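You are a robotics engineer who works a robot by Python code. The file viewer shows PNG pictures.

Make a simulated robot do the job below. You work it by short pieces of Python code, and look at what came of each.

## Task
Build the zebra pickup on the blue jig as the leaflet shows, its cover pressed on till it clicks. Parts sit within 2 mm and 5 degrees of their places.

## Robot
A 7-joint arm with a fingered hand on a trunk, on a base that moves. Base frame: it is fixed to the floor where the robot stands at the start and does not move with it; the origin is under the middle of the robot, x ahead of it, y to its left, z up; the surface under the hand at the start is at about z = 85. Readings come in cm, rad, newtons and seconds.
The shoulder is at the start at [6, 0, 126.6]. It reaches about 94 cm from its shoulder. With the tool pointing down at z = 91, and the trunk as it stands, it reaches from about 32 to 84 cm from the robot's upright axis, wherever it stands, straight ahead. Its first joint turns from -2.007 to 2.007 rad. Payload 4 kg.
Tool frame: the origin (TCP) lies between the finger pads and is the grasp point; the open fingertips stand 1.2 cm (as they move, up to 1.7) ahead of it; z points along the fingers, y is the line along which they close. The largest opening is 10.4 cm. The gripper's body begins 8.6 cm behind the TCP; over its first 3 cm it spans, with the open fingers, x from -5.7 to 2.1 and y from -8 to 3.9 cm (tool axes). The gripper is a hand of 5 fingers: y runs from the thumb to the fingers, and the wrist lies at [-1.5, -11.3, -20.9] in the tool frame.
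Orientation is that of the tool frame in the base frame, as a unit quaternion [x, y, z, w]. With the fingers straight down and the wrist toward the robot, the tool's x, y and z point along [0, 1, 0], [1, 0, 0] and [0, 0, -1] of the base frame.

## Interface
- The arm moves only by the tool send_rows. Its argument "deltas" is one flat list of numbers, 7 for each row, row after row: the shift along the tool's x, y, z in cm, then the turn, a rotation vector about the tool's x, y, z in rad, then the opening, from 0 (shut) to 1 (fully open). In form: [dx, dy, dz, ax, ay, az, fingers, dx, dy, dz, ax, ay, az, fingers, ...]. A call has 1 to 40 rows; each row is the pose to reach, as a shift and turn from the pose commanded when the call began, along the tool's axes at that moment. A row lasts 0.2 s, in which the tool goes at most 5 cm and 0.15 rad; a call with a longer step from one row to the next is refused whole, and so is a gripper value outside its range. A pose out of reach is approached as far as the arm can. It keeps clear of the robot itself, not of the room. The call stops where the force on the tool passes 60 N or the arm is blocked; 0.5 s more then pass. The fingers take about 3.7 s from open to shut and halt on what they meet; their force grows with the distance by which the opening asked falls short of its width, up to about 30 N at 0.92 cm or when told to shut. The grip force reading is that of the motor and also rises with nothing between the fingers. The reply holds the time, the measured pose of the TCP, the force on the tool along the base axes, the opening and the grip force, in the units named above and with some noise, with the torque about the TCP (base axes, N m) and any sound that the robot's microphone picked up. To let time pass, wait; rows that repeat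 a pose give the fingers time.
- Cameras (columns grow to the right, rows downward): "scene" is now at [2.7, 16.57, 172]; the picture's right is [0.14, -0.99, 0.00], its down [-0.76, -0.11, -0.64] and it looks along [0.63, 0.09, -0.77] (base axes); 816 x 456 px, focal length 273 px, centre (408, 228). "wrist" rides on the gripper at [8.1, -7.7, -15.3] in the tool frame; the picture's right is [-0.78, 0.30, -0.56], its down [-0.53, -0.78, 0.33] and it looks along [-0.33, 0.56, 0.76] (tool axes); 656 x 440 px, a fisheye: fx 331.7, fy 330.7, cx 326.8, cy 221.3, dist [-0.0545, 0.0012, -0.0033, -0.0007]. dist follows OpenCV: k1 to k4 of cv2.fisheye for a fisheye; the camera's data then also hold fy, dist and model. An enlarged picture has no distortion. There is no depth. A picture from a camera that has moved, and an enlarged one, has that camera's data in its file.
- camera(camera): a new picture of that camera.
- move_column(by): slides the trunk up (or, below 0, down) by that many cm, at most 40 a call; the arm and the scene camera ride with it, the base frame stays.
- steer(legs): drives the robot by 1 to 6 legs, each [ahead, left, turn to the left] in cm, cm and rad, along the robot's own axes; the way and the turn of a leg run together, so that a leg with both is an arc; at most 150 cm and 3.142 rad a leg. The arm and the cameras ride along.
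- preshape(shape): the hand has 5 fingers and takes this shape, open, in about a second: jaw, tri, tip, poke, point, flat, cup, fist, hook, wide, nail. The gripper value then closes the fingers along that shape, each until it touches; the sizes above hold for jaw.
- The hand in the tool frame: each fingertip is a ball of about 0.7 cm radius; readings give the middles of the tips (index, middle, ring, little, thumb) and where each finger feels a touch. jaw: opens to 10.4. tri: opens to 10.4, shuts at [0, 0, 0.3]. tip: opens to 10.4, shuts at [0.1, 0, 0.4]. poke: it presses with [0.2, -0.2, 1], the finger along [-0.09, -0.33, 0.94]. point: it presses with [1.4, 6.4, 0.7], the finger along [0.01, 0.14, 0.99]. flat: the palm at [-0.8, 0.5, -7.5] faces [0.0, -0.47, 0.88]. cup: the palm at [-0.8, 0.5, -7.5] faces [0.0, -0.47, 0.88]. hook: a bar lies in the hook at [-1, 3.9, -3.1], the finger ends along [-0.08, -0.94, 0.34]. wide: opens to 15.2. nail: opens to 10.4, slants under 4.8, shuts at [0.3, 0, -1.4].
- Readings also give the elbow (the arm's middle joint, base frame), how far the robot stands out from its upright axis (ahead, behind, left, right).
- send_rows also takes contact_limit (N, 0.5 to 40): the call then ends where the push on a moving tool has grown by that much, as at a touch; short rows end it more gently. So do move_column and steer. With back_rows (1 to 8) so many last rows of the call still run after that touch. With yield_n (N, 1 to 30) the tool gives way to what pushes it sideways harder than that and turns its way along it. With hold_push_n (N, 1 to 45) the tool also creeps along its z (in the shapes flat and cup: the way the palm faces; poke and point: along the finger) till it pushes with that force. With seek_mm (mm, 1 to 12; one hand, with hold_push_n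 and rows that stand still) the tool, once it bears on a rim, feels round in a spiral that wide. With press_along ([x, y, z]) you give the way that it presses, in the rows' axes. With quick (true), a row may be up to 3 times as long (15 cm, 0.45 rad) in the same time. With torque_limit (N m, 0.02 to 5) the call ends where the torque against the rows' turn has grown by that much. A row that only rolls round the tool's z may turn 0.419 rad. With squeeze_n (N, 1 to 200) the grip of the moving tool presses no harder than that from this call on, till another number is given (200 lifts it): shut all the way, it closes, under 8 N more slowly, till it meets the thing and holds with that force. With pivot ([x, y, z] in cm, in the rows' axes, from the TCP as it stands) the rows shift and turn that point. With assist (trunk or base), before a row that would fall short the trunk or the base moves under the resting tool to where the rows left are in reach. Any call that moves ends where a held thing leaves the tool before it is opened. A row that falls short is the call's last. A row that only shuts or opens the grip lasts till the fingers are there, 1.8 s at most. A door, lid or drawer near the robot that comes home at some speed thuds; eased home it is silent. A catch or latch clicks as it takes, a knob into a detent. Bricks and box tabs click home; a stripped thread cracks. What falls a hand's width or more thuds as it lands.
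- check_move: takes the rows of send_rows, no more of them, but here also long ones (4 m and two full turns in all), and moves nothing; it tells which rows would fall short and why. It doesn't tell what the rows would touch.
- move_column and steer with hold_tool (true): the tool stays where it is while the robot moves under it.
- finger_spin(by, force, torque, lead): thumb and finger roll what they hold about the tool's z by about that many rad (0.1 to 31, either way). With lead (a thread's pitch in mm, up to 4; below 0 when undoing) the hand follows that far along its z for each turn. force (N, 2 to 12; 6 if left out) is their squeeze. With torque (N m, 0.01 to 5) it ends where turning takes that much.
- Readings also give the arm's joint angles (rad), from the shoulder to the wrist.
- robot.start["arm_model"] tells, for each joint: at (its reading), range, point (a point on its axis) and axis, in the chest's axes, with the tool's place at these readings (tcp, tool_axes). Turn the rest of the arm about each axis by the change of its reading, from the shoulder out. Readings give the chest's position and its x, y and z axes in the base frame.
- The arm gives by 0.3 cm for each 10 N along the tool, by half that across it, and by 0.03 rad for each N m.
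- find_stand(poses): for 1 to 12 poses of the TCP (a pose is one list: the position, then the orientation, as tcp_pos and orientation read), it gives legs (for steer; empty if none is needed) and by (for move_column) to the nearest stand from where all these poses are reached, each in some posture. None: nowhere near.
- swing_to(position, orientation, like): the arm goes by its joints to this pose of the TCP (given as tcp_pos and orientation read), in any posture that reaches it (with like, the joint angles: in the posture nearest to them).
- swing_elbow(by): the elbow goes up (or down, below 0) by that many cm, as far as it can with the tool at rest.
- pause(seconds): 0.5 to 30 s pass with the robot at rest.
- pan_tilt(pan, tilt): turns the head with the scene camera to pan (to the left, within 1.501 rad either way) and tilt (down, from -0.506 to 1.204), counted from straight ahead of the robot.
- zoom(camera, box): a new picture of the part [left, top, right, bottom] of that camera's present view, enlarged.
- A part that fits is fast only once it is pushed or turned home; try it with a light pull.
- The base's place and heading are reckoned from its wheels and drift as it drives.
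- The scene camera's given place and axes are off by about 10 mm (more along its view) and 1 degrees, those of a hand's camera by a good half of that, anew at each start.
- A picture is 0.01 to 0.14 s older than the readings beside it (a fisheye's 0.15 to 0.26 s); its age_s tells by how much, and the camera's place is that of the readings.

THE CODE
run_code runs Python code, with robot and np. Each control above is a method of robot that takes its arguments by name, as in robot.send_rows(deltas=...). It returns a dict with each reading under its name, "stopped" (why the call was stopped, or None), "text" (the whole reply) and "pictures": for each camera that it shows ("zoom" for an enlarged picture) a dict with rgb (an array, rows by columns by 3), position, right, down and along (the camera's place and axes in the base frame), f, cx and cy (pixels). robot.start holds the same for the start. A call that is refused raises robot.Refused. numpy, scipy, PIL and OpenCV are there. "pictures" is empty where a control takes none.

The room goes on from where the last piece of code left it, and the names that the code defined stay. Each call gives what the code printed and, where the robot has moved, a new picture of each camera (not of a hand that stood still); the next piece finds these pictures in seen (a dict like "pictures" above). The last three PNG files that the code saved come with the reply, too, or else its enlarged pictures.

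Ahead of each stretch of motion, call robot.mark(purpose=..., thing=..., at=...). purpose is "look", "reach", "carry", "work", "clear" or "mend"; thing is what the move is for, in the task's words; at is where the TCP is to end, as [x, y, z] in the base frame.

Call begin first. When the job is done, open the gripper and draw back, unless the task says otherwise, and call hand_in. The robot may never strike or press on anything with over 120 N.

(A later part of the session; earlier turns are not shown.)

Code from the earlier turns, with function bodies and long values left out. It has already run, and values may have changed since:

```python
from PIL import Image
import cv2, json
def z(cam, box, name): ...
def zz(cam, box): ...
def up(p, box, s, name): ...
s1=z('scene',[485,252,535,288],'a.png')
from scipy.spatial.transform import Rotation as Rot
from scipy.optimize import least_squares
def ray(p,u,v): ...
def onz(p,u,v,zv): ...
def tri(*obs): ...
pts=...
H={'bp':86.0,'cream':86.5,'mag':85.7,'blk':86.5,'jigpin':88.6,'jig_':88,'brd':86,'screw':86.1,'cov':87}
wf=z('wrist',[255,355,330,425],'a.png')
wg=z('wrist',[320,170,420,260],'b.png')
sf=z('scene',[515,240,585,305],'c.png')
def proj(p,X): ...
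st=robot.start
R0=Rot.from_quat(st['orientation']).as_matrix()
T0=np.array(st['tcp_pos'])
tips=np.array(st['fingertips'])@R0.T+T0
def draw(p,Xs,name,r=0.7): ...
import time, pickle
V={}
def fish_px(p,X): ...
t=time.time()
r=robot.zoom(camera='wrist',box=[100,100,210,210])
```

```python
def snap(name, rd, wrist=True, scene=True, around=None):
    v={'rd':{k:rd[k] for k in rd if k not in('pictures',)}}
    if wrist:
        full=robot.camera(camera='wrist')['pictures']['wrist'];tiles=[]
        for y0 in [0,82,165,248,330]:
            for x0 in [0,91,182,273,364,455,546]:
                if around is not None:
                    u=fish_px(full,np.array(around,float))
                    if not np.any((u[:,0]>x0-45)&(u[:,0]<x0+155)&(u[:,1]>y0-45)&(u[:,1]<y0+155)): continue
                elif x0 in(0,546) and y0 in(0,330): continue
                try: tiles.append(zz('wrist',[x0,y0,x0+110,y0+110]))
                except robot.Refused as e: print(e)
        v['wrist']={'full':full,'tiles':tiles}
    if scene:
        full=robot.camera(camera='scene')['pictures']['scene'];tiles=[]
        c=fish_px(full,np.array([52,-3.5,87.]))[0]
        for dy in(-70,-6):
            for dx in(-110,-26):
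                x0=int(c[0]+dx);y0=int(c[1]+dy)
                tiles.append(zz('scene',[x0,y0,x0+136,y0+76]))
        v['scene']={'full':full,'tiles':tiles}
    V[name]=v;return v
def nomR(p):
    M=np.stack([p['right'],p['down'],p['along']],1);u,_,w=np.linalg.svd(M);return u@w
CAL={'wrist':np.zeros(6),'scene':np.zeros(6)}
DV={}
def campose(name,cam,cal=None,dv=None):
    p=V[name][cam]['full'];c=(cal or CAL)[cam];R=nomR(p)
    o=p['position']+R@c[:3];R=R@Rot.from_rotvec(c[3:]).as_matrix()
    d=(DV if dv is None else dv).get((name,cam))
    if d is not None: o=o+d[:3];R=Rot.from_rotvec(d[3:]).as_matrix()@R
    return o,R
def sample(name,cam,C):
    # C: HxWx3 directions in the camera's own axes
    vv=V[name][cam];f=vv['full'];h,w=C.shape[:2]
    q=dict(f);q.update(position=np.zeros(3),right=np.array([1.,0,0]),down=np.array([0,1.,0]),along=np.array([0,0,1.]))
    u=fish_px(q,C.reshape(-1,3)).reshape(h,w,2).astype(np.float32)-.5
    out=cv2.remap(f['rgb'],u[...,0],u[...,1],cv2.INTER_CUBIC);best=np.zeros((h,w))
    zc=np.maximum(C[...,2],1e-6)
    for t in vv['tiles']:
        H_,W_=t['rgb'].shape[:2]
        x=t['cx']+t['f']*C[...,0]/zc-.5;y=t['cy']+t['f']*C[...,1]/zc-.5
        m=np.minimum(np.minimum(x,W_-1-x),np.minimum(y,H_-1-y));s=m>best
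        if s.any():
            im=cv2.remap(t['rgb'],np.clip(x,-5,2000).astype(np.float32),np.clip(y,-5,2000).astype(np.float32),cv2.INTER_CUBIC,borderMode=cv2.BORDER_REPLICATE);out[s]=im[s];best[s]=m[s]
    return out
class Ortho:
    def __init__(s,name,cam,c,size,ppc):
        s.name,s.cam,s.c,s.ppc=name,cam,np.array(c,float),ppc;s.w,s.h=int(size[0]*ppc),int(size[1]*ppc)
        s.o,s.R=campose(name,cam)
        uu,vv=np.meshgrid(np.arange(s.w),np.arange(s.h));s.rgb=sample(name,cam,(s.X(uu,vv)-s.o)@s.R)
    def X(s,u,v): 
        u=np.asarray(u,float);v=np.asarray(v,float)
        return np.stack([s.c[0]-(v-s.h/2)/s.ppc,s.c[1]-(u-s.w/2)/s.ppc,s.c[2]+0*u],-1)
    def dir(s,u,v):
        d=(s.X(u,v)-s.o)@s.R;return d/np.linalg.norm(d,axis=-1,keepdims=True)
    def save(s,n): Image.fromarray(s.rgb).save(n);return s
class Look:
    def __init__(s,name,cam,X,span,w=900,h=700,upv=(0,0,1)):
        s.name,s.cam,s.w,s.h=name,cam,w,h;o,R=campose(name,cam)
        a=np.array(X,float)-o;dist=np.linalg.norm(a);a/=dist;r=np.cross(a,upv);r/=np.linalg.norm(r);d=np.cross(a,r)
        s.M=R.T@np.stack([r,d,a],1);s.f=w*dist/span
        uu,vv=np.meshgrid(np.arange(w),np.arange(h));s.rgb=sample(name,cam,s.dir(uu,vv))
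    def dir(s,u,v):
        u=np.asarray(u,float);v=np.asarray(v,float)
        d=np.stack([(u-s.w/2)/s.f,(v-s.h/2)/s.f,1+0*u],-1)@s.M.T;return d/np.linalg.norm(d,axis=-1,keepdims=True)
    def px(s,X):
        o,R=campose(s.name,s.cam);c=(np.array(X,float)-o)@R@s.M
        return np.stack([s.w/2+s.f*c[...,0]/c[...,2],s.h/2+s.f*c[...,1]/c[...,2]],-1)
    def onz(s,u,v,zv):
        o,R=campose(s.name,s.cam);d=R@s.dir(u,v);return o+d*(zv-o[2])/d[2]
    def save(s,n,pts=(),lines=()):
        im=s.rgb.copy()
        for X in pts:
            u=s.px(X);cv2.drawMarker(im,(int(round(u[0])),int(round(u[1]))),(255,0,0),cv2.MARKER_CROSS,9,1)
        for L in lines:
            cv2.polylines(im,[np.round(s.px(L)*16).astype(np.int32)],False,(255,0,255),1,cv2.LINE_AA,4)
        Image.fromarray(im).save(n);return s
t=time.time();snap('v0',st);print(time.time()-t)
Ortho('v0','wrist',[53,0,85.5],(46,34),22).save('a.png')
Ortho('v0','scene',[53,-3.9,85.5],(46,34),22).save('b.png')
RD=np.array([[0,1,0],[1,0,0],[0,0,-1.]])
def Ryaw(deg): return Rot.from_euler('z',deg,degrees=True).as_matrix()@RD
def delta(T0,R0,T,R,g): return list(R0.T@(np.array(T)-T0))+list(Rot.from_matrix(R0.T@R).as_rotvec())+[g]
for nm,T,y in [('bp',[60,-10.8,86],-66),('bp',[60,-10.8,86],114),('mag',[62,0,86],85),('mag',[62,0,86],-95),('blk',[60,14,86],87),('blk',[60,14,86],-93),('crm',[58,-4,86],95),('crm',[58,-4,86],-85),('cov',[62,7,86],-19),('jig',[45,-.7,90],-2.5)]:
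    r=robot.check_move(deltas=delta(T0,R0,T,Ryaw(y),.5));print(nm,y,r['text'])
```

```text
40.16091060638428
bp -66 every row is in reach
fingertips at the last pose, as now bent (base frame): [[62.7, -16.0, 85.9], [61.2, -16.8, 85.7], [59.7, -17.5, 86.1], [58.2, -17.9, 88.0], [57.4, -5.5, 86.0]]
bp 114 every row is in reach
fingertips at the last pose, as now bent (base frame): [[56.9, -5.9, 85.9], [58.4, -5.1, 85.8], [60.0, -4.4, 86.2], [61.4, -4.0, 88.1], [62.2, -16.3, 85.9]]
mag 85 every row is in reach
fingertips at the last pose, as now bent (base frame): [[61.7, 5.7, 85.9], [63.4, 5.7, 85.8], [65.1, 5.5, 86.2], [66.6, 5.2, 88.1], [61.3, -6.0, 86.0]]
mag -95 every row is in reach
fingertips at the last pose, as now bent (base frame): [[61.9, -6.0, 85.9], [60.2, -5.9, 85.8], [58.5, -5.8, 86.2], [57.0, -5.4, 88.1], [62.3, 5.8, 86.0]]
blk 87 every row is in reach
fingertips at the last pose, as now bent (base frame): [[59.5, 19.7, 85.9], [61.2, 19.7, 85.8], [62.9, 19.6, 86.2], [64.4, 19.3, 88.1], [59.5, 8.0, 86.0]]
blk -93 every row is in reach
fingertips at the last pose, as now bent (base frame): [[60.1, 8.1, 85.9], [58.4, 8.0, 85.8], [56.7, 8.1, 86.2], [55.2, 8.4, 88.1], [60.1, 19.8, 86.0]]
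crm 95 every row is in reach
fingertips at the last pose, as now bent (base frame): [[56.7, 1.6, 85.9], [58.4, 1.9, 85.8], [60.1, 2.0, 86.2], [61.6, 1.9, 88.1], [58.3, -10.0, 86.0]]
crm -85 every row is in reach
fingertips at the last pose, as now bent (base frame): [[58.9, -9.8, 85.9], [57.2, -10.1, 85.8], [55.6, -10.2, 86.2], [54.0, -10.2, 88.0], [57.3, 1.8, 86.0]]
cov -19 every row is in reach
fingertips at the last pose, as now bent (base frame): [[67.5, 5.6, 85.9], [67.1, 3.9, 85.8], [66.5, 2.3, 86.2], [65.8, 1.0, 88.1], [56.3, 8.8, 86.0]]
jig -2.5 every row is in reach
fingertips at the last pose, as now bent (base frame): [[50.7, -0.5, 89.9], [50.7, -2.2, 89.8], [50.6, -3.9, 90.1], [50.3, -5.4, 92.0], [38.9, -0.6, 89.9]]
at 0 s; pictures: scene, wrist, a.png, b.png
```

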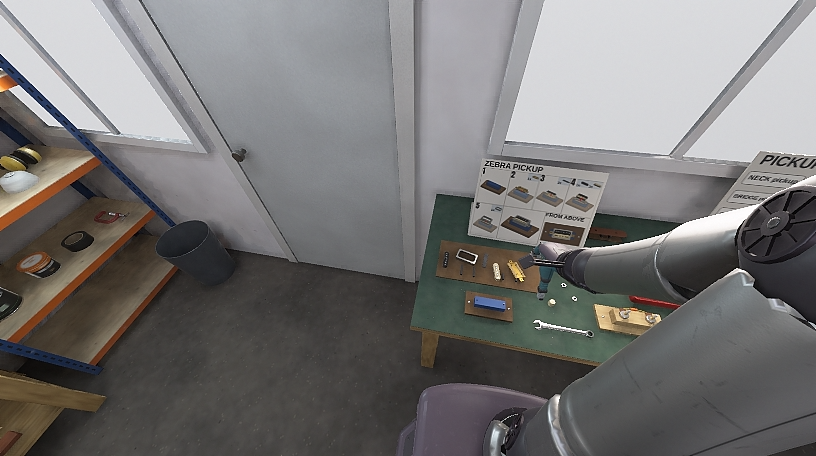

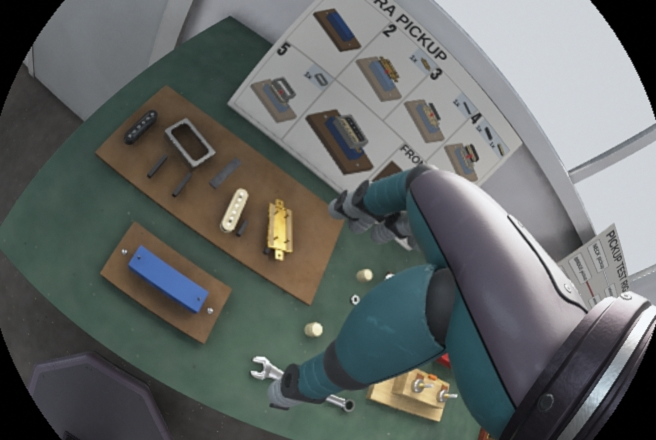

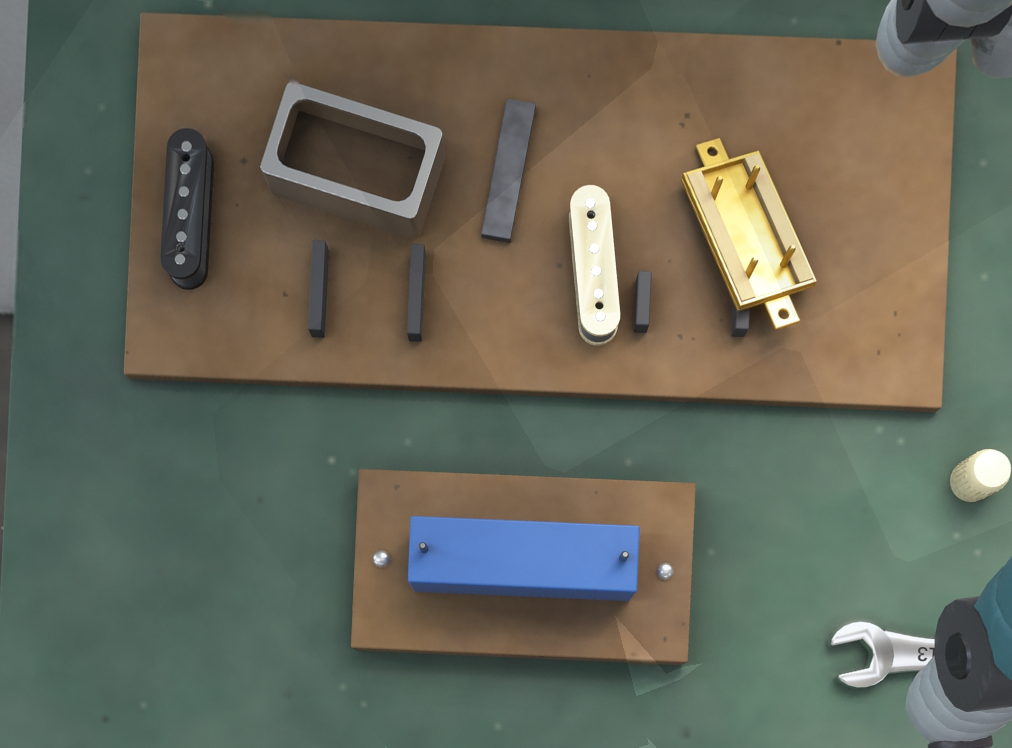

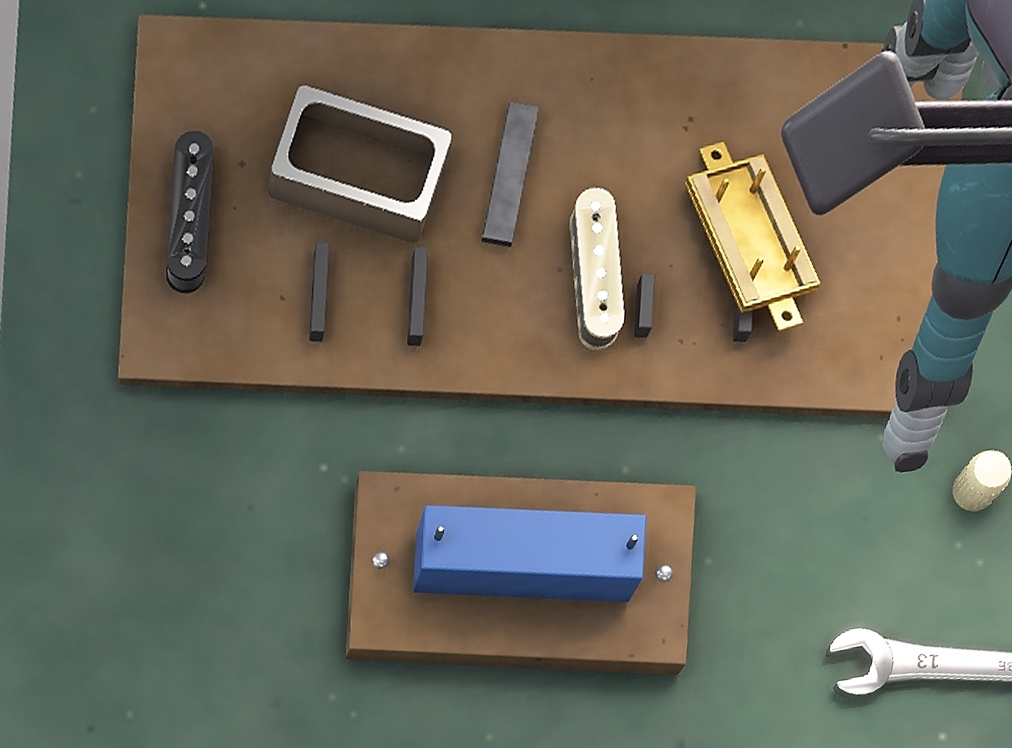

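```python
from scipy.interpolate import CubicSpline
from scipy.spatial.transform import Slerp
LAST=st;G=1.0;LOG=[]
def pose(rd=None):
    rd=rd or LAST
    return np.array(rd['tcp_pos'],float),Rot.from_quat(rd['orientation']).as_matrix()
def show(r):
    T,R=pose(r);e=Rot.from_matrix(R@RD.T).as_euler('xyz',degrees=True)
    print('stopped:',r['stopped'],'| t',r['t'],'tcp',T,'rpy',e,'F',r['ft_force'],'tq',r['wrist_torque'],'open',r['opening'],'ff',r['finger_force'])
    skip=('t:','tcp_pos','orientation','ft_force','wrist_torque','opening','finger_force','stands','chest','head','trunk','shape')
    print('   '+'\n   '.join(l for l in r['text'].split('\n') if not l.startswith(skip)))
def done(r):
    global LAST
    LAST=r;LOG.append({k:r[k] for k in r if k!='pictures'});show(r);return r
def rows(rs,**kw):
    global G
    r=robot.send_rows(deltas=[float(x) for row in rs for x in row],**kw);G=rs[-1][6];return done(r)
def bez(P,s):
    P=[np.array(p,float) for p in P]
    while len(P)>1: P=[a+(b-a)*s for a,b in zip(P,P[1:])]
    return P[0]
def plan(T,R,g=None,via=(),v=3.0,w=0.11,rwin=(0,1),gwin=(0,.7),nmin=3):
    T0,R0=pose();g0=G;g=G if g is None else g
    rv=Rot.from_matrix(R0.T@R).as_rotvec();P=[T0]+list(via)+[T]
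    sm=lambda x:(lambda c:c*c*(3-2*c))(np.clip(x,0,1))
    for n in range(nmin,41):
        rs=[]
        for i in range(1,n+1):
            x=i/n;s=sm(x)
            rs.append(list(R0.T@(bez(P,s)-T0))+list(rv*sm((x-rwin[0])/(rwin[1]-rwin[0])))+[g0+(g-g0)*np.clip((x-gwin[0])/(gwin[1]-gwin[0]),0,1)])
        d=np.diff(np.vstack([np.zeros(7),rs]),axis=0)
        if np.linalg.norm(d[:,:3],axis=1).max()<=v and np.linalg.norm(d[:,3:6],axis=1).max()<=w: break
    return rs
tgt=[59.6,-10.8,94.0]
robot.mark(purpose='reach',thing='baseplate',at=tgt)
done(robot.preshape(shape='nail'))
rs=plan(tgt,Ryaw(-66),g=0.455,via=[[58,-10.5,104]])
print(len(rs),robot.check_move(deltas=[float(x) for r in rs for x in r])['text'])
rows(rs)
snap('v1',LAST);
Ortho('v1','wrist',[53,0,85.5],(46,34),22).save('a.png')
Ortho('v1','scene',[53,-3.9,85.5],(46,34),22).save('b.png')
```

```text
stopped: None | t 0.9 tcp [ 43.85  -7.92 110.09] rpy [-0.081  0.081 -0.   ] F [0.2, -0.4, 0.4] tq [0.01, 0.02, -0.01] open 10.3 ff 0.1
   fingertips: [[0.21, 5.79, 0.29], [-0.9, -0.42, -4.18], [-2.43, -0.79, -4.96], [-3.72, -0.9, -5.55], [-0.02, -5.96, 0.19]]
   joint angles: [0.464, 0.257, 0.126, 2.307, -1.386, -0.18, 1.087]
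   elbow: [13.9, -4.07, 160.67]
   robot x, y, heading: [-0.45, -0.21, -0.001]
16 every row is in reach
fingertips at the last pose, as now bent (base frame): [[61.9, -16.2, 93.9], [58.4, -11.0, 98.4], [56.8, -11.2, 99.2], [55.7, -11.5, 99.7], [57.0, -5.6, 94.0]]
stopped: None | t 5.2 tcp [ 59.39 -10.97  94.33] rpy [ -0.088   0.136 -65.875] F [-0.1, -0.3, -0.3] tq [-0.02, -0.01, 0.04] open 4.71 ff 0.0
   fingertips: [[0.15, 3.14, -1.4], [-0.79, -0.44, -4.71], [-2.53, -0.64, -5.46], [-3.72, -0.79, -6.2], [0.01, -3.06, -1.46]]
   joint angles: [-0.469, 1.164, -0.702, 1.609, 0.028, 0.312, 1.325]
   elbow: [34.76, 14.37, 140.38]
   joints allow a turn about the tool's z of: [2.269, -6.283]
   robot x, y, heading: [-0.45, -0.21, -0.001]
at 5 s; pictures: scene, wrist, a.png, b.png
```

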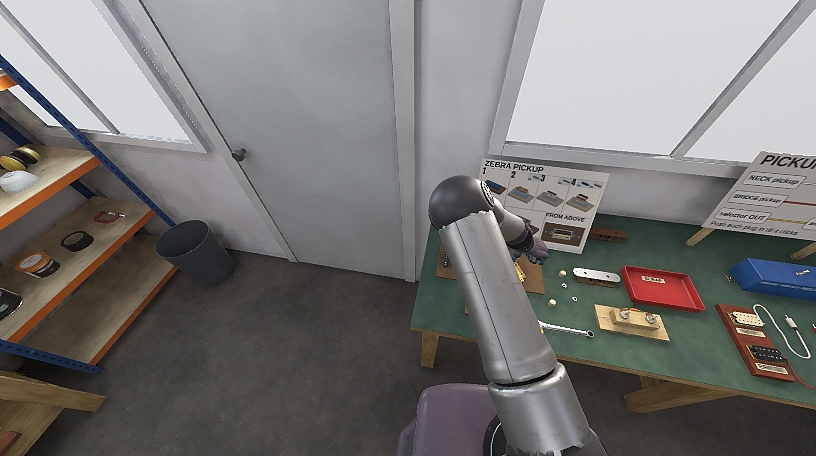

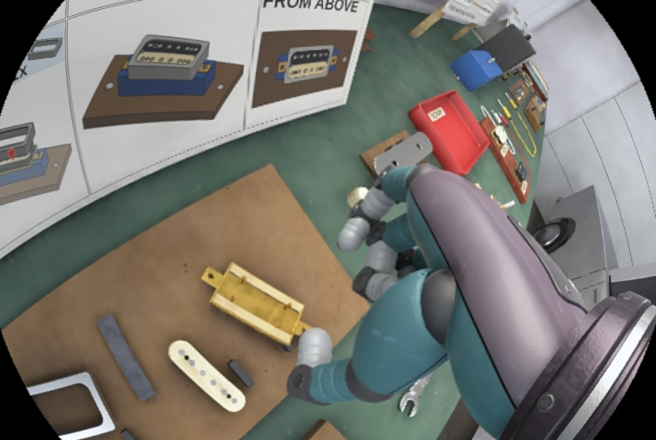

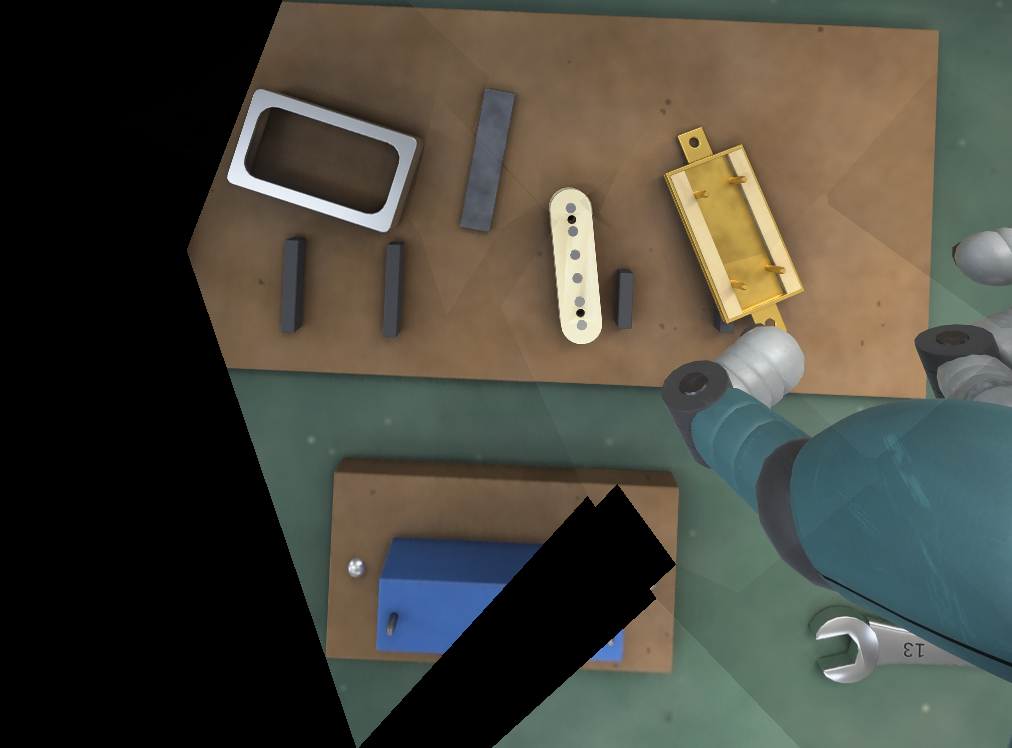

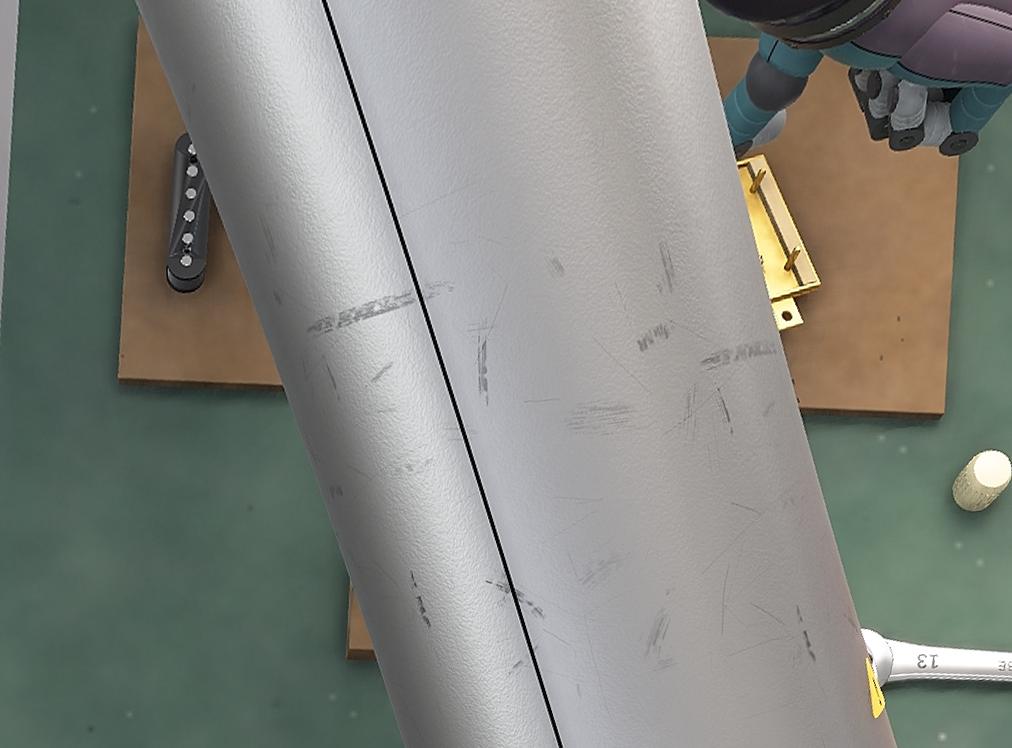

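```python
def normtiles(name,cam):
    vv=V[name][cam];f=vv['full']
    if vv.get('norm'): return
    q=dict(f);q.update(position=np.zeros(3),right=np.array([1.,0,0]),down=np.array([0,1.,0]),along=np.array([0,0,1.]))
    for t in vv['tiles']:
        H_,W_=t['rgb'].shape[:2];uu,vv_=np.meshgrid(np.arange(4,W_,8),np.arange(4,H_,8))
        C=np.stack([(uu-t['cx'])/t['f'],(vv_-t['cy'])/t['f'],1+0*uu],-1)
        u=fish_px(q,C.reshape(-1,3)).reshape(*uu.shape,2).astype(np.float32)-.5
        a=cv2.remap(f['rgb'],u[...,0],u[...,1],cv2.INTER_LINEAR).astype(float);b=cv2.blur(t['rgb'],(6,6))[vv_,uu].astype(float)
        m=(a.min(-1)>15)&(b.min(-1)>15)&(b.max(-1)<245)
        if m.sum()>50:
            t['raw']=t['rgb'];t['rgb']=np.clip(t['rgb']*np.median(a[m]/b[m],0),0,255).astype(np.uint8)
    vv['norm']=True
_snap=snap
def snap(name,rd=None,**kw):
    v=_snap(name,rd or LAST,**kw)
    for c in('wrist','scene'):
        if c in v: normtiles(name,c)
    return v
for n in V:
    for c in('wrist','scene'): normtiles(n,c)
def tool2base(name,x):
    T,R=pose(V[name]['rd']);return np.array(x,float)@R.T+T
def tipsb(name): return tool2base(name,V[name]['rd']['fingertips'])
La=Look('v1','wrist',tool2base('v1',[0,0,-1.4]),10,1100,700).save('a.png',tipsb('v1'))
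Lb=Look('v1','wrist',[59.6,-10,85.8],11,1000,900,upv=(1,0,0)).save('b.png')
Lc=Look('v0','wrist',[59.3,-10.8,85.8],11,1000,900,upv=(1,0,0)).save('c.png')
```

```text
at 5 s; pictures: a.png, b.png, c.png
```

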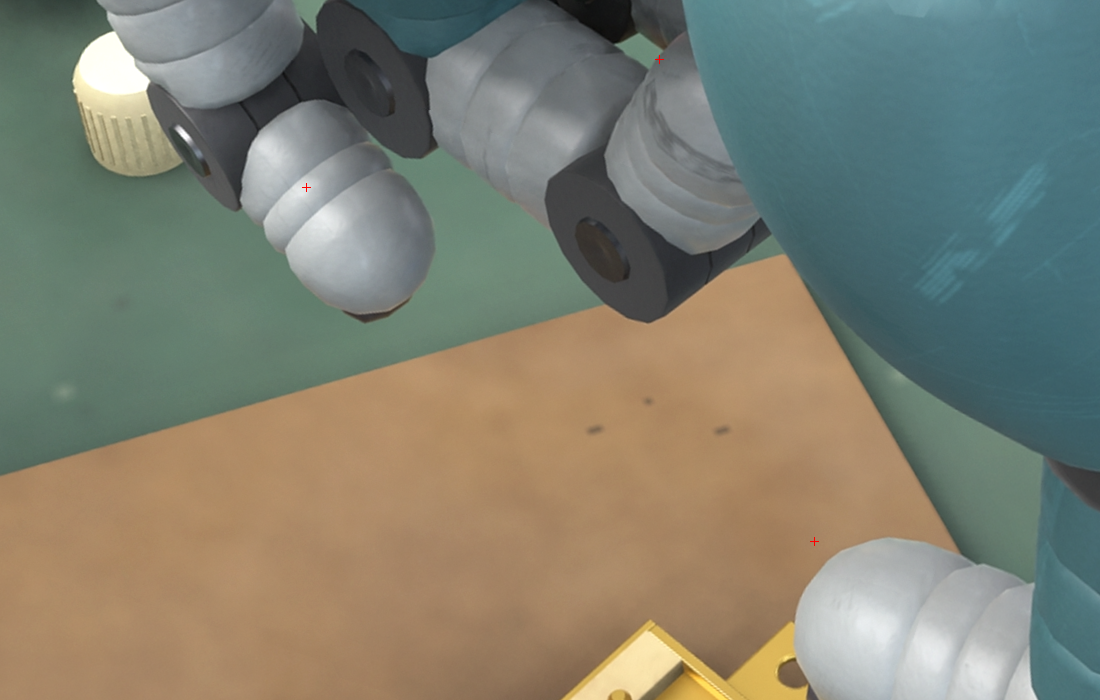

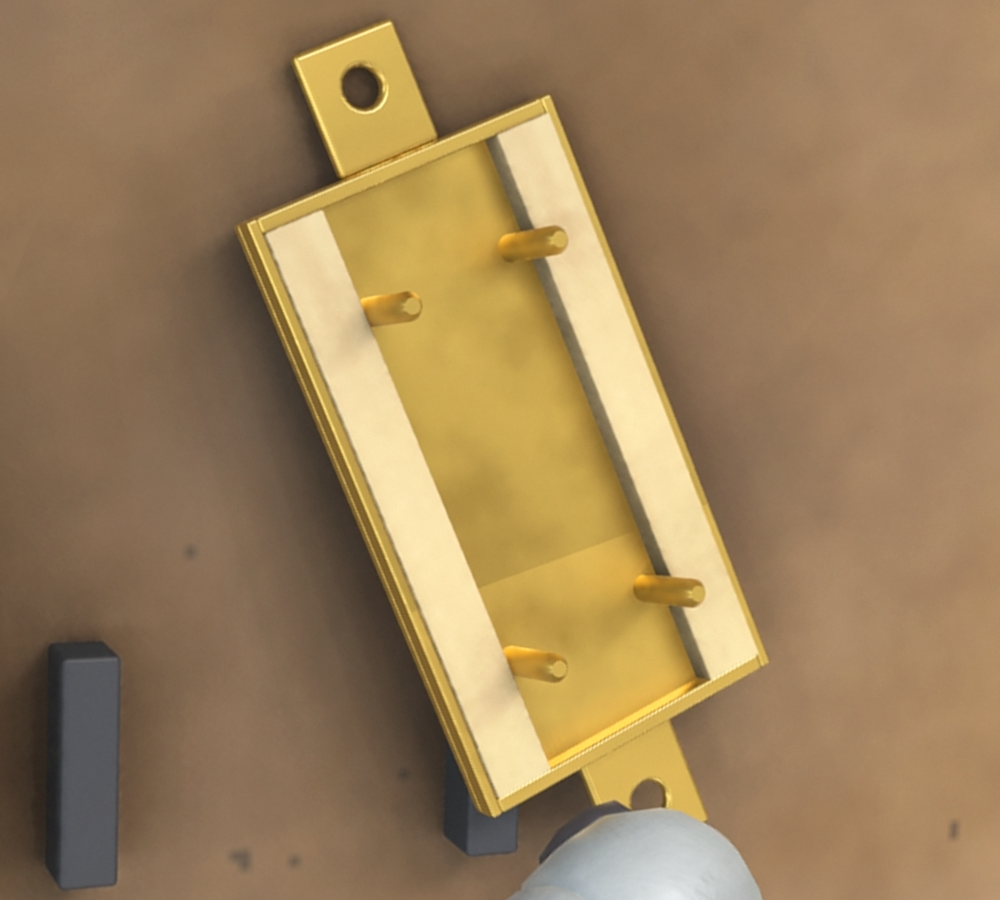

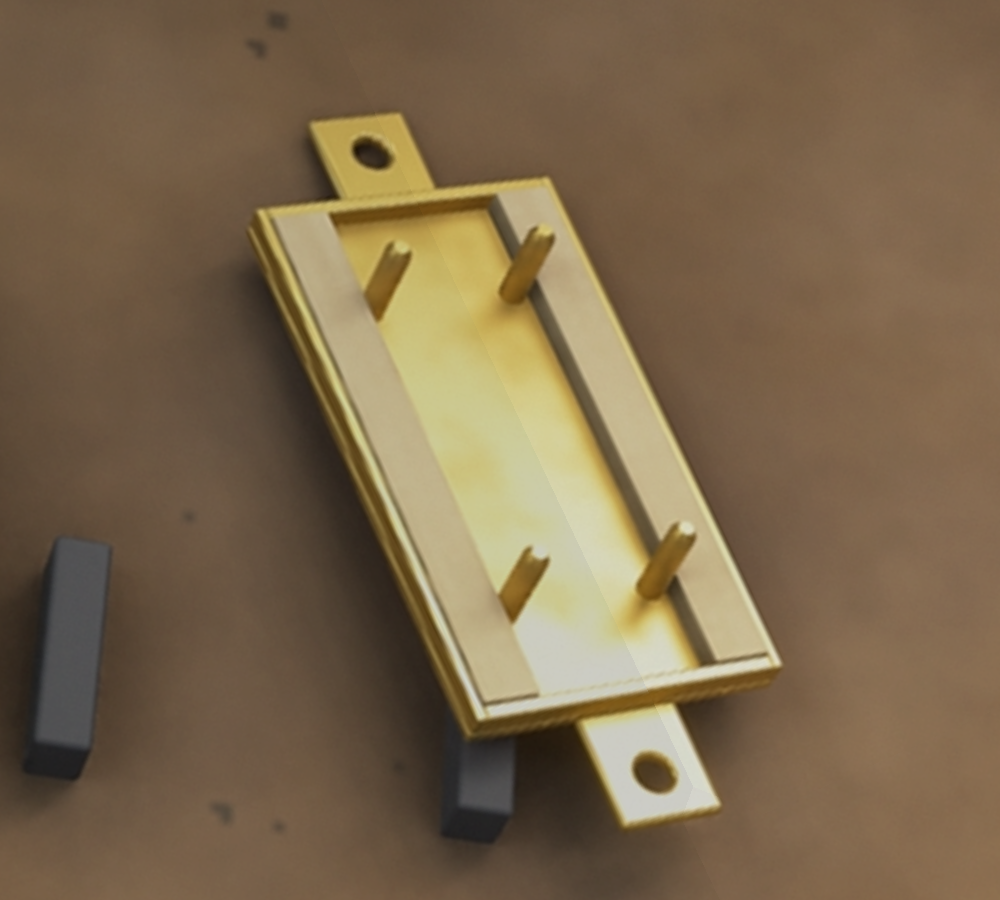

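```python
OBS={};TIP=[];PLANE={}
def zdir(p,u,v):
    d=np.array([(u-p['cx'])/p['f'],(v-p['cy'])/p['f'],1]);return d/np.linalg.norm(d)
def ob(k,L,u,v): OBS.setdefault(k,{})[(L.name,L.cam)]=L.dir(u,v)
for k,o in pts.items():
    OBS[k]={('v0','wrist'):zdir(*o[0]),('v0','scene'):zdir(*o[1])}
for k,a,b,s in [('bp_hole_far',(364.5,86),(373,152),None),('bp_hole_near',(651,799),(655,772),None),
 ('bp_c_fl',(248,222),(259,209),None),('bp_c_fr',(550,95),(551,177),None),('bp_c_nl',(499,814),(477,721),None),('bp_c_nr',(769,662),(783,666),None),
 ('bp_p_fl',(413,305),(401,247),(433,157)),('bp_p_fr',(558,240),(545,231),(490,150)),('bp_p_nl',(558,667),(539,552),(501,270)),('bp_p_nr',(695,593),(686,528),(559,263)),
 ('bp_e_fl',(293,59),(310,121),(388,108)),('bp_e_fr',(391,20),(402,112),(424,105)),
 ('sp1',(190,552),(189,517),None),('sp2',(294,861),(279,827),None),('sp3',(404,773),(398,767),None),('sp4',(240,858),(222,811),(385,369)),
 ('rail_fr',(120,656),(113,543),(333,267)),('rail_nl',(61,889),(34,741),(310,340))]:
    ob(k,Lb,*a);ob(k,Lc,*b)
    if s: OBS[k][('v0','scene')]=zdir(s1,*s)
t0=tipsb('v0');t1=tipsb('v1')
TIP=[('v1','wrist',La.dir(361,241),t1[0],.06),('v1','wrist',La.dir(882,627),t1[4],.06),
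 ('v0','wrist',zdir(wg,118,294),t0[0],.08),('v0','wrist',zdir(wg,242,386),t0[1],.08),('v0','wrist',zdir(wg,385,452),t0[2],.08),('v0','wrist',zdir(wf,262,342),t0[4],.1),
 ('v0','scene',zdir(sf,338,398),t0[4],.15),('v0','scene',zdir(sf,327,116),t0[1],.2)]
def hp(im,s1=2,s2=14):
    g=np.log(im.astype(np.float32).mean(-1)+5);return cv2.GaussianBlur(g,(0,0),s1)-cv2.GaussianBlur(g,(0,0),s2)
def cmask(im,kind):
    h=cv2.cvtColor(cv2.medianBlur(im,15),cv2.COLOR_RGB2HSV)
    m=((h[...,0]>7)&(h[...,0]<19)&(h[...,1]>60)&(h[...,1]<165)) if kind=='tray' else ((h[...,0]>55)&(h[...,0]<90)&(h[...,1]>25)&(h[...,1]<130))
    return m&(h[...,2]>35)
ZP={'tray':85.5,'table':85.0}
def automatch(ref,other,kind,shift=(0,0),srch=0.5,half=1.1,thr=.8,ppc=30):
    c=np.array([53,-2,ZP[kind]]);A=Ortho(*ref,c,(50,36),ppc);B=Ortho(*other,c+[shift[0],shift[1],0],(50,36),ppc)
    a,b=hp(A.rgb),hp(B.rgb);ma,mb=cmask(A.rgb,kind),cmask(B.rgb,kind);h=int(half*ppc);s=int(srch*ppc);n=0;e=10
    for v in range(h+s+e,A.h-h-s-e,45):
        for u in range(h+s+e,A.w-h-s-e,45):
            X=A.X(u,v)
            if kind=='tray' and X[0]<52: continue
            if not ma[v-h-e:v+h+e,u-h-e:u+h+e].all(): continue
            r=cv2.matchTemplate(b[v-h-s:v+h+s+1,u-h-s:u+h+s+1],a[v-h:v+h+1,u-h:u+h+1],cv2.TM_CCOEFF_NORMED)
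            j,i=np.unravel_index(r.argmax(),r.shape)
            if r[j,i]<thr or i in(0,2*s) or j in(0,2*s): continue
            if not mb[v+j-s-h-e:v+j-s+h+e,u+i-s-h-e:u+i-s+h+e].all(): continue
            di=.5*(r[j,i-1]-r[j,i+1])/(r[j,i-1]-2*r[j,i]+r[j,i+1]);dj=.5*(r[j-1,i]-r[j+1,i])/(r[j-1,i]-2*r[j,i]+r[j+1,i])
            k=f'{kind}_{ref[0]}{ref[1]}_{other[0]}{other[1]}_{u}_{v}'
            OBS[k]={ref:A.dir(u,v),other:B.dir(u+i+di-s,v+j+dj-s)};PLANE[k]=kind;n+=1
    return n
def triobs(o,poses):
    A=np.zeros((3,3));b=np.zeros(3);L=[]
    for vc,d in o.items():
        O,R=poses[vc];dd=R@d;M=np.eye(3)-np.outer(dd,dd);w=1/(O[2]-84)**2;A+=w*M;b+=w*M@O;L.append((O,M))
    X=np.linalg.solve(A,b);return X,L
def X3(k,use=None):
    o={vc:d for vc,d in OBS[k].items() if use is None or vc in use}
    return triobs(o,{vc:campose(*vc) for vc in o})[0]
def BA(sp=.03,sr=.001,sa=.0005,verbose=True):
    global CAL,DV
    keys=[k for k in OBS if len(OBS[k])>1]
    vcs=sorted({vc for k in keys for vc in OBS[k]}|{(t[0],t[1]) for t in TIP})
    pi=np.array([i for i,k in enumerate(keys) for vc in OBS[k]]);vi=np.array([vcs.index(vc) for k in keys for vc in OBS[k]]);D=np.array([d for k in keys for d in OBS[k].values()])
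    pl=list(ZP);pk=np.array([pl.index(PLANE[k]) if k in PLANE else -1 for k in keys])
    def un(x):
        return {'wrist':x[:6],'scene':x[6:12]},{vc:x[12+6*i:18+6*i] for i,vc in enumerate(vcs)},x[12+6*len(vcs):]
    def f(x,full=False):
        cal,dv,zp=un(x);ps=[campose(*vc,cal,dv) for vc in vcs]
        O=np.array([p[0] for p in ps])[vi];Rr=np.array([p[1] for p in ps])[vi];d=np.einsum('nij,nj->ni',Rr,D)
        M=np.eye(3)-d[:,:,None]*d[:,None,:];w=(np.maximum(-d[:,2],.3)/(O[:,2]-85))**2
        A=np.zeros((len(keys),3,3));b=np.zeros((len(keys),3));np.add.at(A,pi,M*w[:,None,None]);np.add.at(b,pi,np.einsum('nij,nj->ni',M,O)*w[:,None])
        m=pk>=0;A[m,2,2]+=10;b[m,2]+=10*zp[pk[m]]
        X=np.linalg.solve(A,b[...,None])[...,0];e=X[pi]-O;r=np.einsum('nij,nj->ni',M,e)/np.linalg.norm(e,axis=1)[:,None]
        rt=[]
        for n,c,dd,P,s in TIP:
            o,R=campose(n,c,cal,{} if c=='wrist' else dv);q=R@dd;rt.append(((P-o)-q*(q@(P-o)))/s)
        if full: return X,r,np.array(rt)
        pr=[cal['wrist']/[.6,.6,.6,.01,.01,.01],cal['scene']/[1.2,1.2,2,.02,.02,.02]]+[dv[vc]/([sp]*3+[sr]*3) for vc in vcs]
        rr=r/sa;nn=np.linalg.norm(rr,axis=1,keepdims=True)+1e-9;rr=rr*np.sqrt(np.log1p(nn**2))/nn
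        return np.concatenate([rr.ravel(),np.ravel(rt)]+pr)
    x0=np.concatenate([CAL['wrist'],CAL['scene']]+[DV.get(vc,np.zeros(6)) for vc in vcs]+[[ZP[p] for p in pl]])
    s=least_squares(f,x0,x_scale='jac',max_nfev=60);CAL,DV_,zp=un(s.x);DV.update(DV_)
    for p,zv in zip(pl,zp): ZP[p]=float(zv)
    X,r,rt=f(s.x,True);sd=np.sqrt(np.diag(np.linalg.pinv(s.jac.T@s.jac)))
    if verbose:
        print('wrist',CAL['wrist'][:3],np.degrees(CAL['wrist'][3:]),'sd',sd[:3],np.degrees(sd[3:6]));print('scene',CAL['scene'][:3],np.degrees(CAL['scene'][3:]),ZP,sd[-2:])
        for i,vc in enumerate(vcs):
            if (vi==i).any(): print(vc,DV[vc][:3],np.degrees(DV[vc][3:]),'n',(vi==i).sum(),'med mrad %.2f'%(1e3*np.median(np.linalg.norm(r[vi==i],axis=1))))
        print('tips',np.linalg.norm(rt,axis=1)*[t[4] for t in TIP])
    return dict(zip(keys,X))
CAL['wrist']=np.array([-.4,-.6,0,0,0,0.]);CAL['scene']=np.array([-3,0,0,0,0,0.])
XS=BA(sa=.01,verbose=False);XS=BA(sa=.001)
for k in XS: print(k,XS[k])
```

```text
wrist [ 0.445 -0.483  0.826] [ 0.243 -0.175 -0.26 ] sd [0.073 0.09  0.131] [0.232 0.184 0.334]
scene [-0.894 -0.742  1.734] [ 0.071 -1.304 -0.31 ] {'tray': 6897.519640497674, 'table': 17735.088358803725} [0. 0.]
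('v0', 'scene') [ 0.001  0.001 -0.   ] [0.002 0.    0.003] n 36 med mrad 0.18
('v0', 'wrist') [ 0.001 -0.002  0.001] [-0.008 -0.001  0.011] n 39 med mrad 0.10
('v1', 'wrist') [-0.001  0.005 -0.002] [ 0.006 -0.004 -0.017] n 18 med mrad 0.19
tips [0.062 0.079 0.053 0.052 0.073 0.108 0.011 0.146]
bp_hole_far [63.702 -9.343 86.003]
bp_hole_near [ 56.027 -12.3    86.907]
bp_c_fl [62.357 -7.942 86.546]
bp_c_fr [ 63.62  -11.354  86.172]
bp_c_nl [ 56.182 -10.347  87.28 ]
bp_c_nr [ 57.44  -13.719  86.908]
cream_h_far [60.13  -3.808 87.152]
cream_h_near [56.274 -4.213 87.032]
mag_nl [59.859  0.946 86.071]
mag_nr [59.515 -0.294 86.425]
blk_p_far [63.273 13.909 86.729]
blk_p_near [58.333 14.149 86.704]
jigpinL [45.246  3.168 89.375]
jigpinR [44.93  -5.1   89.424]
jig_fl [46.636  3.686 88.602]
jig_fr [46.219 -5.736 88.761]
jig_nl [43.869  3.799 88.758]
jig_nr [43.596 -5.683 88.694]
brd_fl [49.295  6.26  86.295]
brd_nl [41.415  6.573 86.244]
brd_nr [40.905 -8.311 86.426]
screwL [45.319  5.267 86.396]
screwR [44.829 -7.25  86.562]
cov_fl [65.885  9.253 87.113]
cov_nl [61.866 10.492 87.382]
cov_fr [63.507  2.637 87.405]
cov_nr [59.818  3.799 87.381]
bp_p_fl [61.566 -9.353 87.457]
bp_p_fr [ 62.166 -10.988  87.271]
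bp_p_nl [ 57.866 -10.771  87.874]
bp_p_nr [ 58.478 -12.404  87.692]
bp_e_fl [63.97  -8.581 86.026]
bp_e_fr [64.38  -9.681 85.882]
sp1 [58.887 -7.494 85.761]
sp2 [55.413 -8.584 85.79 ]
sp3 [56.263 -9.842 85.783]
sp4 [55.516 -7.987 85.785]
rail_fr [58.035 -6.565 86.552]
rail_nl [55.677 -5.906 86.546]
at 5 s; pictures: none, as the robot has not moved
```

```python
ZP.update(tray=85.78,table=85.38)
for kind in ('tray','table'):
    print(kind,automatch(('v0','wrist'),('v1','wrist'),kind),automatch(('v0','wrist'),('v0','scene'),kind),automatch(('v1','wrist'),('v0','scene'),kind))
XS=BA(sa=.0004)
for k in XS:
    if k not in PLANE and len(OBS[k])>1 and ('v1','wrist') in OBS[k]: print(k,XS[k])
c=np.mean([XS['bp_c_'+s] for s in('fl','fr','nl','nr')],0)
ax=XS['bp_c_fl']+XS['bp_c_fr']-XS['bp_c_nl']-XS['bp_c_nr'];ax/=np.linalg.norm(ax)
ay=XS['bp_c_fl']-XS['bp_c_fr']+XS['bp_c_nl']-XS['bp_c_nr'];ay-=ax*(ax@ay);ay/=np.linalg.norm(ay)
Rb=np.stack([ax,ay,np.cross(ax,ay)],1);cb=c;print(c,Rb)
for k in XS:
    if k.startswith('bp'): print(k,(XS[k]-c)@Rb)
Look('v1','wrist',XS['bp_c_fl'],2.5,700,600).save('a.png')
Look('v0','wrist',XS['bp_c_nl'],5,800,600).save('b.png')
Look('v1','wrist',[45,0,88],16,1000,700).save('c.png')
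```

```text
tray 45 42 27
table 15 131 7
wrist [ 0.519 -0.454  0.826] [ 0.306 -0.303  0.321] sd [0.035 0.056 0.105] [0.121 0.079 0.152]
scene [-0.752 -0.758  1.577] [ 0.313 -1.365  0.226] {'tray': 85.8051407591712, 'table': 85.20244150661239} [0.076 0.077]
('v0', 'scene') [0.001 0.001 0.   ] [ 0.003 -0.     0.002] n 243 med mrad 0.22
('v0', 'wrist') [ 0.005 -0.019  0.01 ] [-0.034 -0.011  0.024] n 272 med mrad 0.13
('v1', 'wrist') [-0.005  0.02  -0.01 ] [ 0.028 -0.014 -0.055] n 112 med mrad 0.09
tips [0.088 0.088 0.064 0.078 0.083 0.119 0.058 0.176]
bp_hole_far [63.774 -9.32  86.067]
bp_hole_near [ 56.085 -12.225  86.9  ]
bp_c_fl [62.438 -7.911 86.609]
bp_c_fr [ 63.676 -11.329  86.226]
bp_c_nl [ 56.254 -10.274  87.284]
bp_c_nr [ 57.485 -13.653  86.907]
bp_p_fl [61.631 -9.315 87.511]
bp_p_fr [ 62.219 -10.954  87.321]
bp_p_nl [ 57.927 -10.709  87.891]
bp_p_nr [ 58.526 -12.345  87.707]
bp_e_fl [64.047 -8.56  86.095]
bp_e_fr [64.45  -9.662 85.948]
sp1 [58.986 -7.441 85.796]
sp2 [55.51  -8.508 85.788]
sp3 [56.349 -9.77  85.784]
sp4 [55.617 -7.911 85.784]
rail_fr [58.137 -6.508 86.584]
rail_nl [55.791 -5.834 86.559]
[ 59.963 -10.792  86.757] [[ 0.93  -0.342  0.132]
 [ 0.352  0.934 -0.063]
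 [-0.102  0.105  0.989]]
bp_hole_far [ 4.134 -0.002 -0.271]
bp_hole_near [-4.127  0.003 -0.281]
bp_c_fl [3.332 1.828 0.001]
bp_c_fr [ 3.319 -1.828 -0.001]
bp_c_nl [-3.322  1.808 -0.001]
bp_c_nr [-3.329 -1.808  0.001]
bp_p_fl [1.995 0.887 0.874]
bp_p_fr [ 1.984 -0.864  0.866]
bp_p_nl [-1.981  0.893  0.849]
bp_p_nr [-1.982 -0.859  0.848]
bp_e_fl [ 4.653  0.617 -0.255]
bp_e_fr [ 4.654 -0.565 -0.278]
at 5 s; pictures: a.png, b.png, c.png
```

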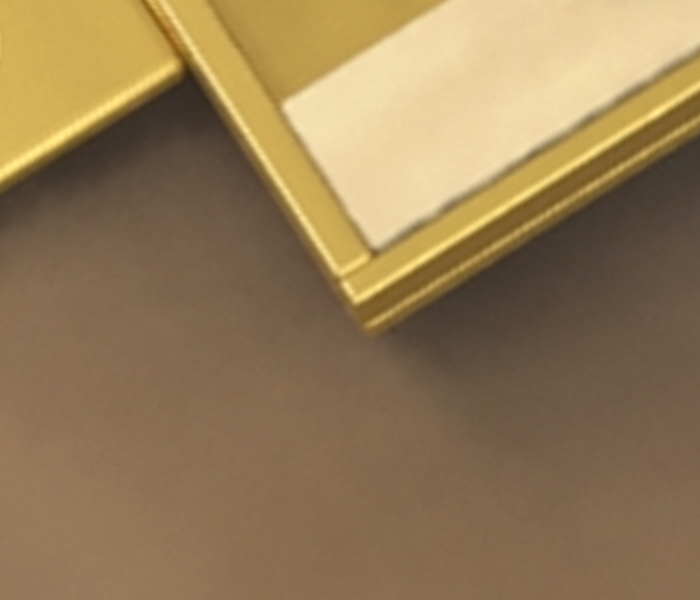

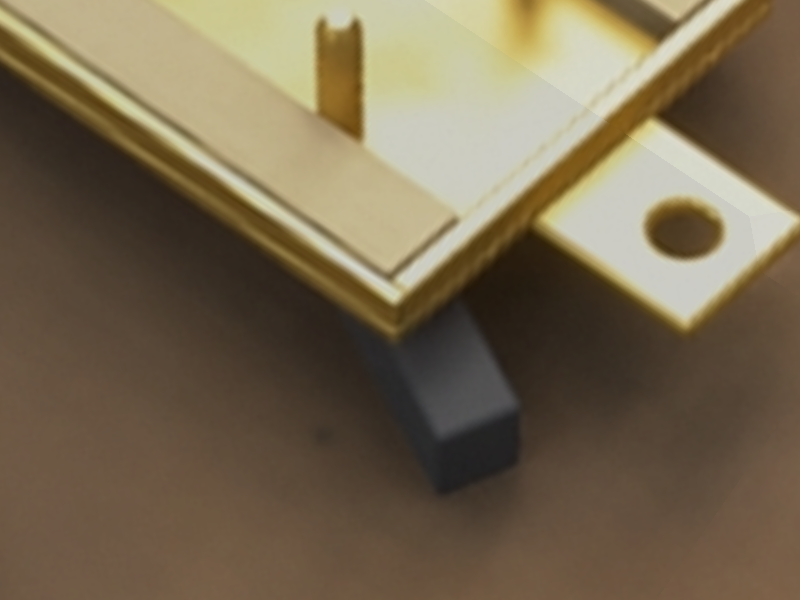

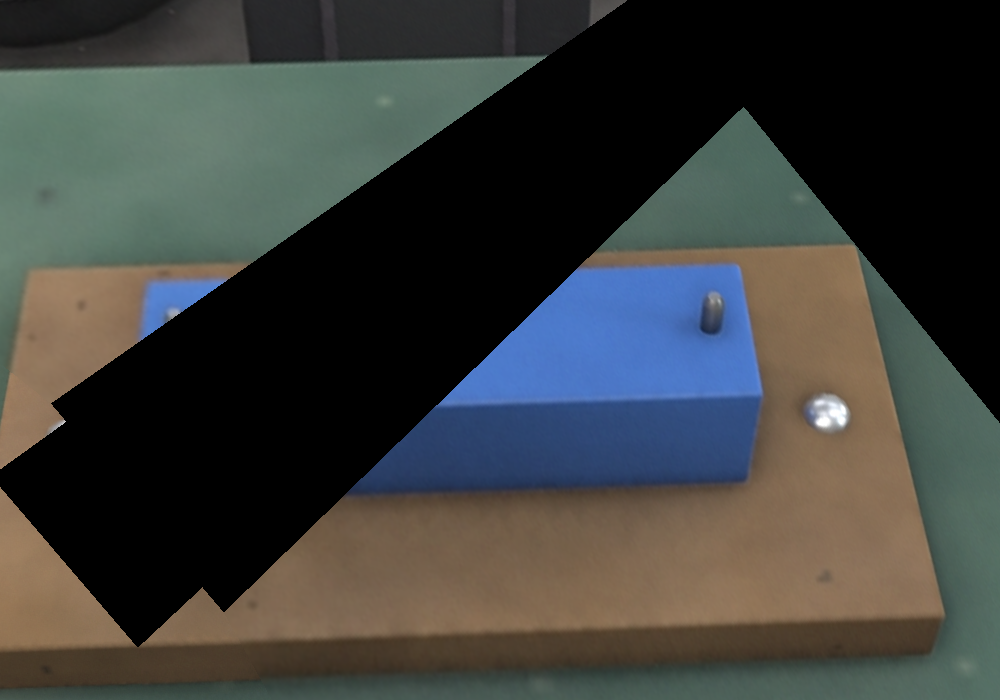

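```python
Rg=np.stack([Rb[:,0],-Rb[:,1],-Rb[:,2]],1)
mid=np.array([0.1,0.03,-1.42])
Tg=cb-Rg@mid
robot.mark(purpose='reach',thing='baseplate',at=Tg.round(2).tolist())
pre=Tg+Rb[:,2]*0.6
print(pre)
rows(plan(pre,Rg,via=[Tg+Rb[:,2]*4],v=1.8,w=.05,rwin=(0,.7)))
snap('v2',scene=False)
La=Look('v2','wrist',cb,11,1100,900).save('a.png',list(tipsb('v2'))+[XS[k] for k in XS if k.startswith('bp')])
```

```text
[ 59.752 -10.747  85.959]
stopped: None | t 7.0 tcp [ 59.99 -10.79  85.83] rpy [ -5.597   5.889 -69.853] F [-0.1, 0.3, 0.4] tq [0.01, -0.02, 0.01] open 4.71 ff 0.1
   fingertips: [[0.15, 3.14, -1.4], [-0.79, -0.44, -4.71], [-2.53, -0.64, -5.46], [-3.72, -0.79, -6.2], [0.01, -3.06, -1.46]]
   joint angles: [-0.347, 1.356, -0.599, 1.361, 0.072, 0.468, 1.323]
   elbow: [38.22, 11.58, 133.96]
   joints allow a turn about the tool's z of: [1.396, -3.142]
   robot x, y, heading: [-0.45, -0.21, -0.001]
at 7 s; pictures: scene, wrist, a.png
```

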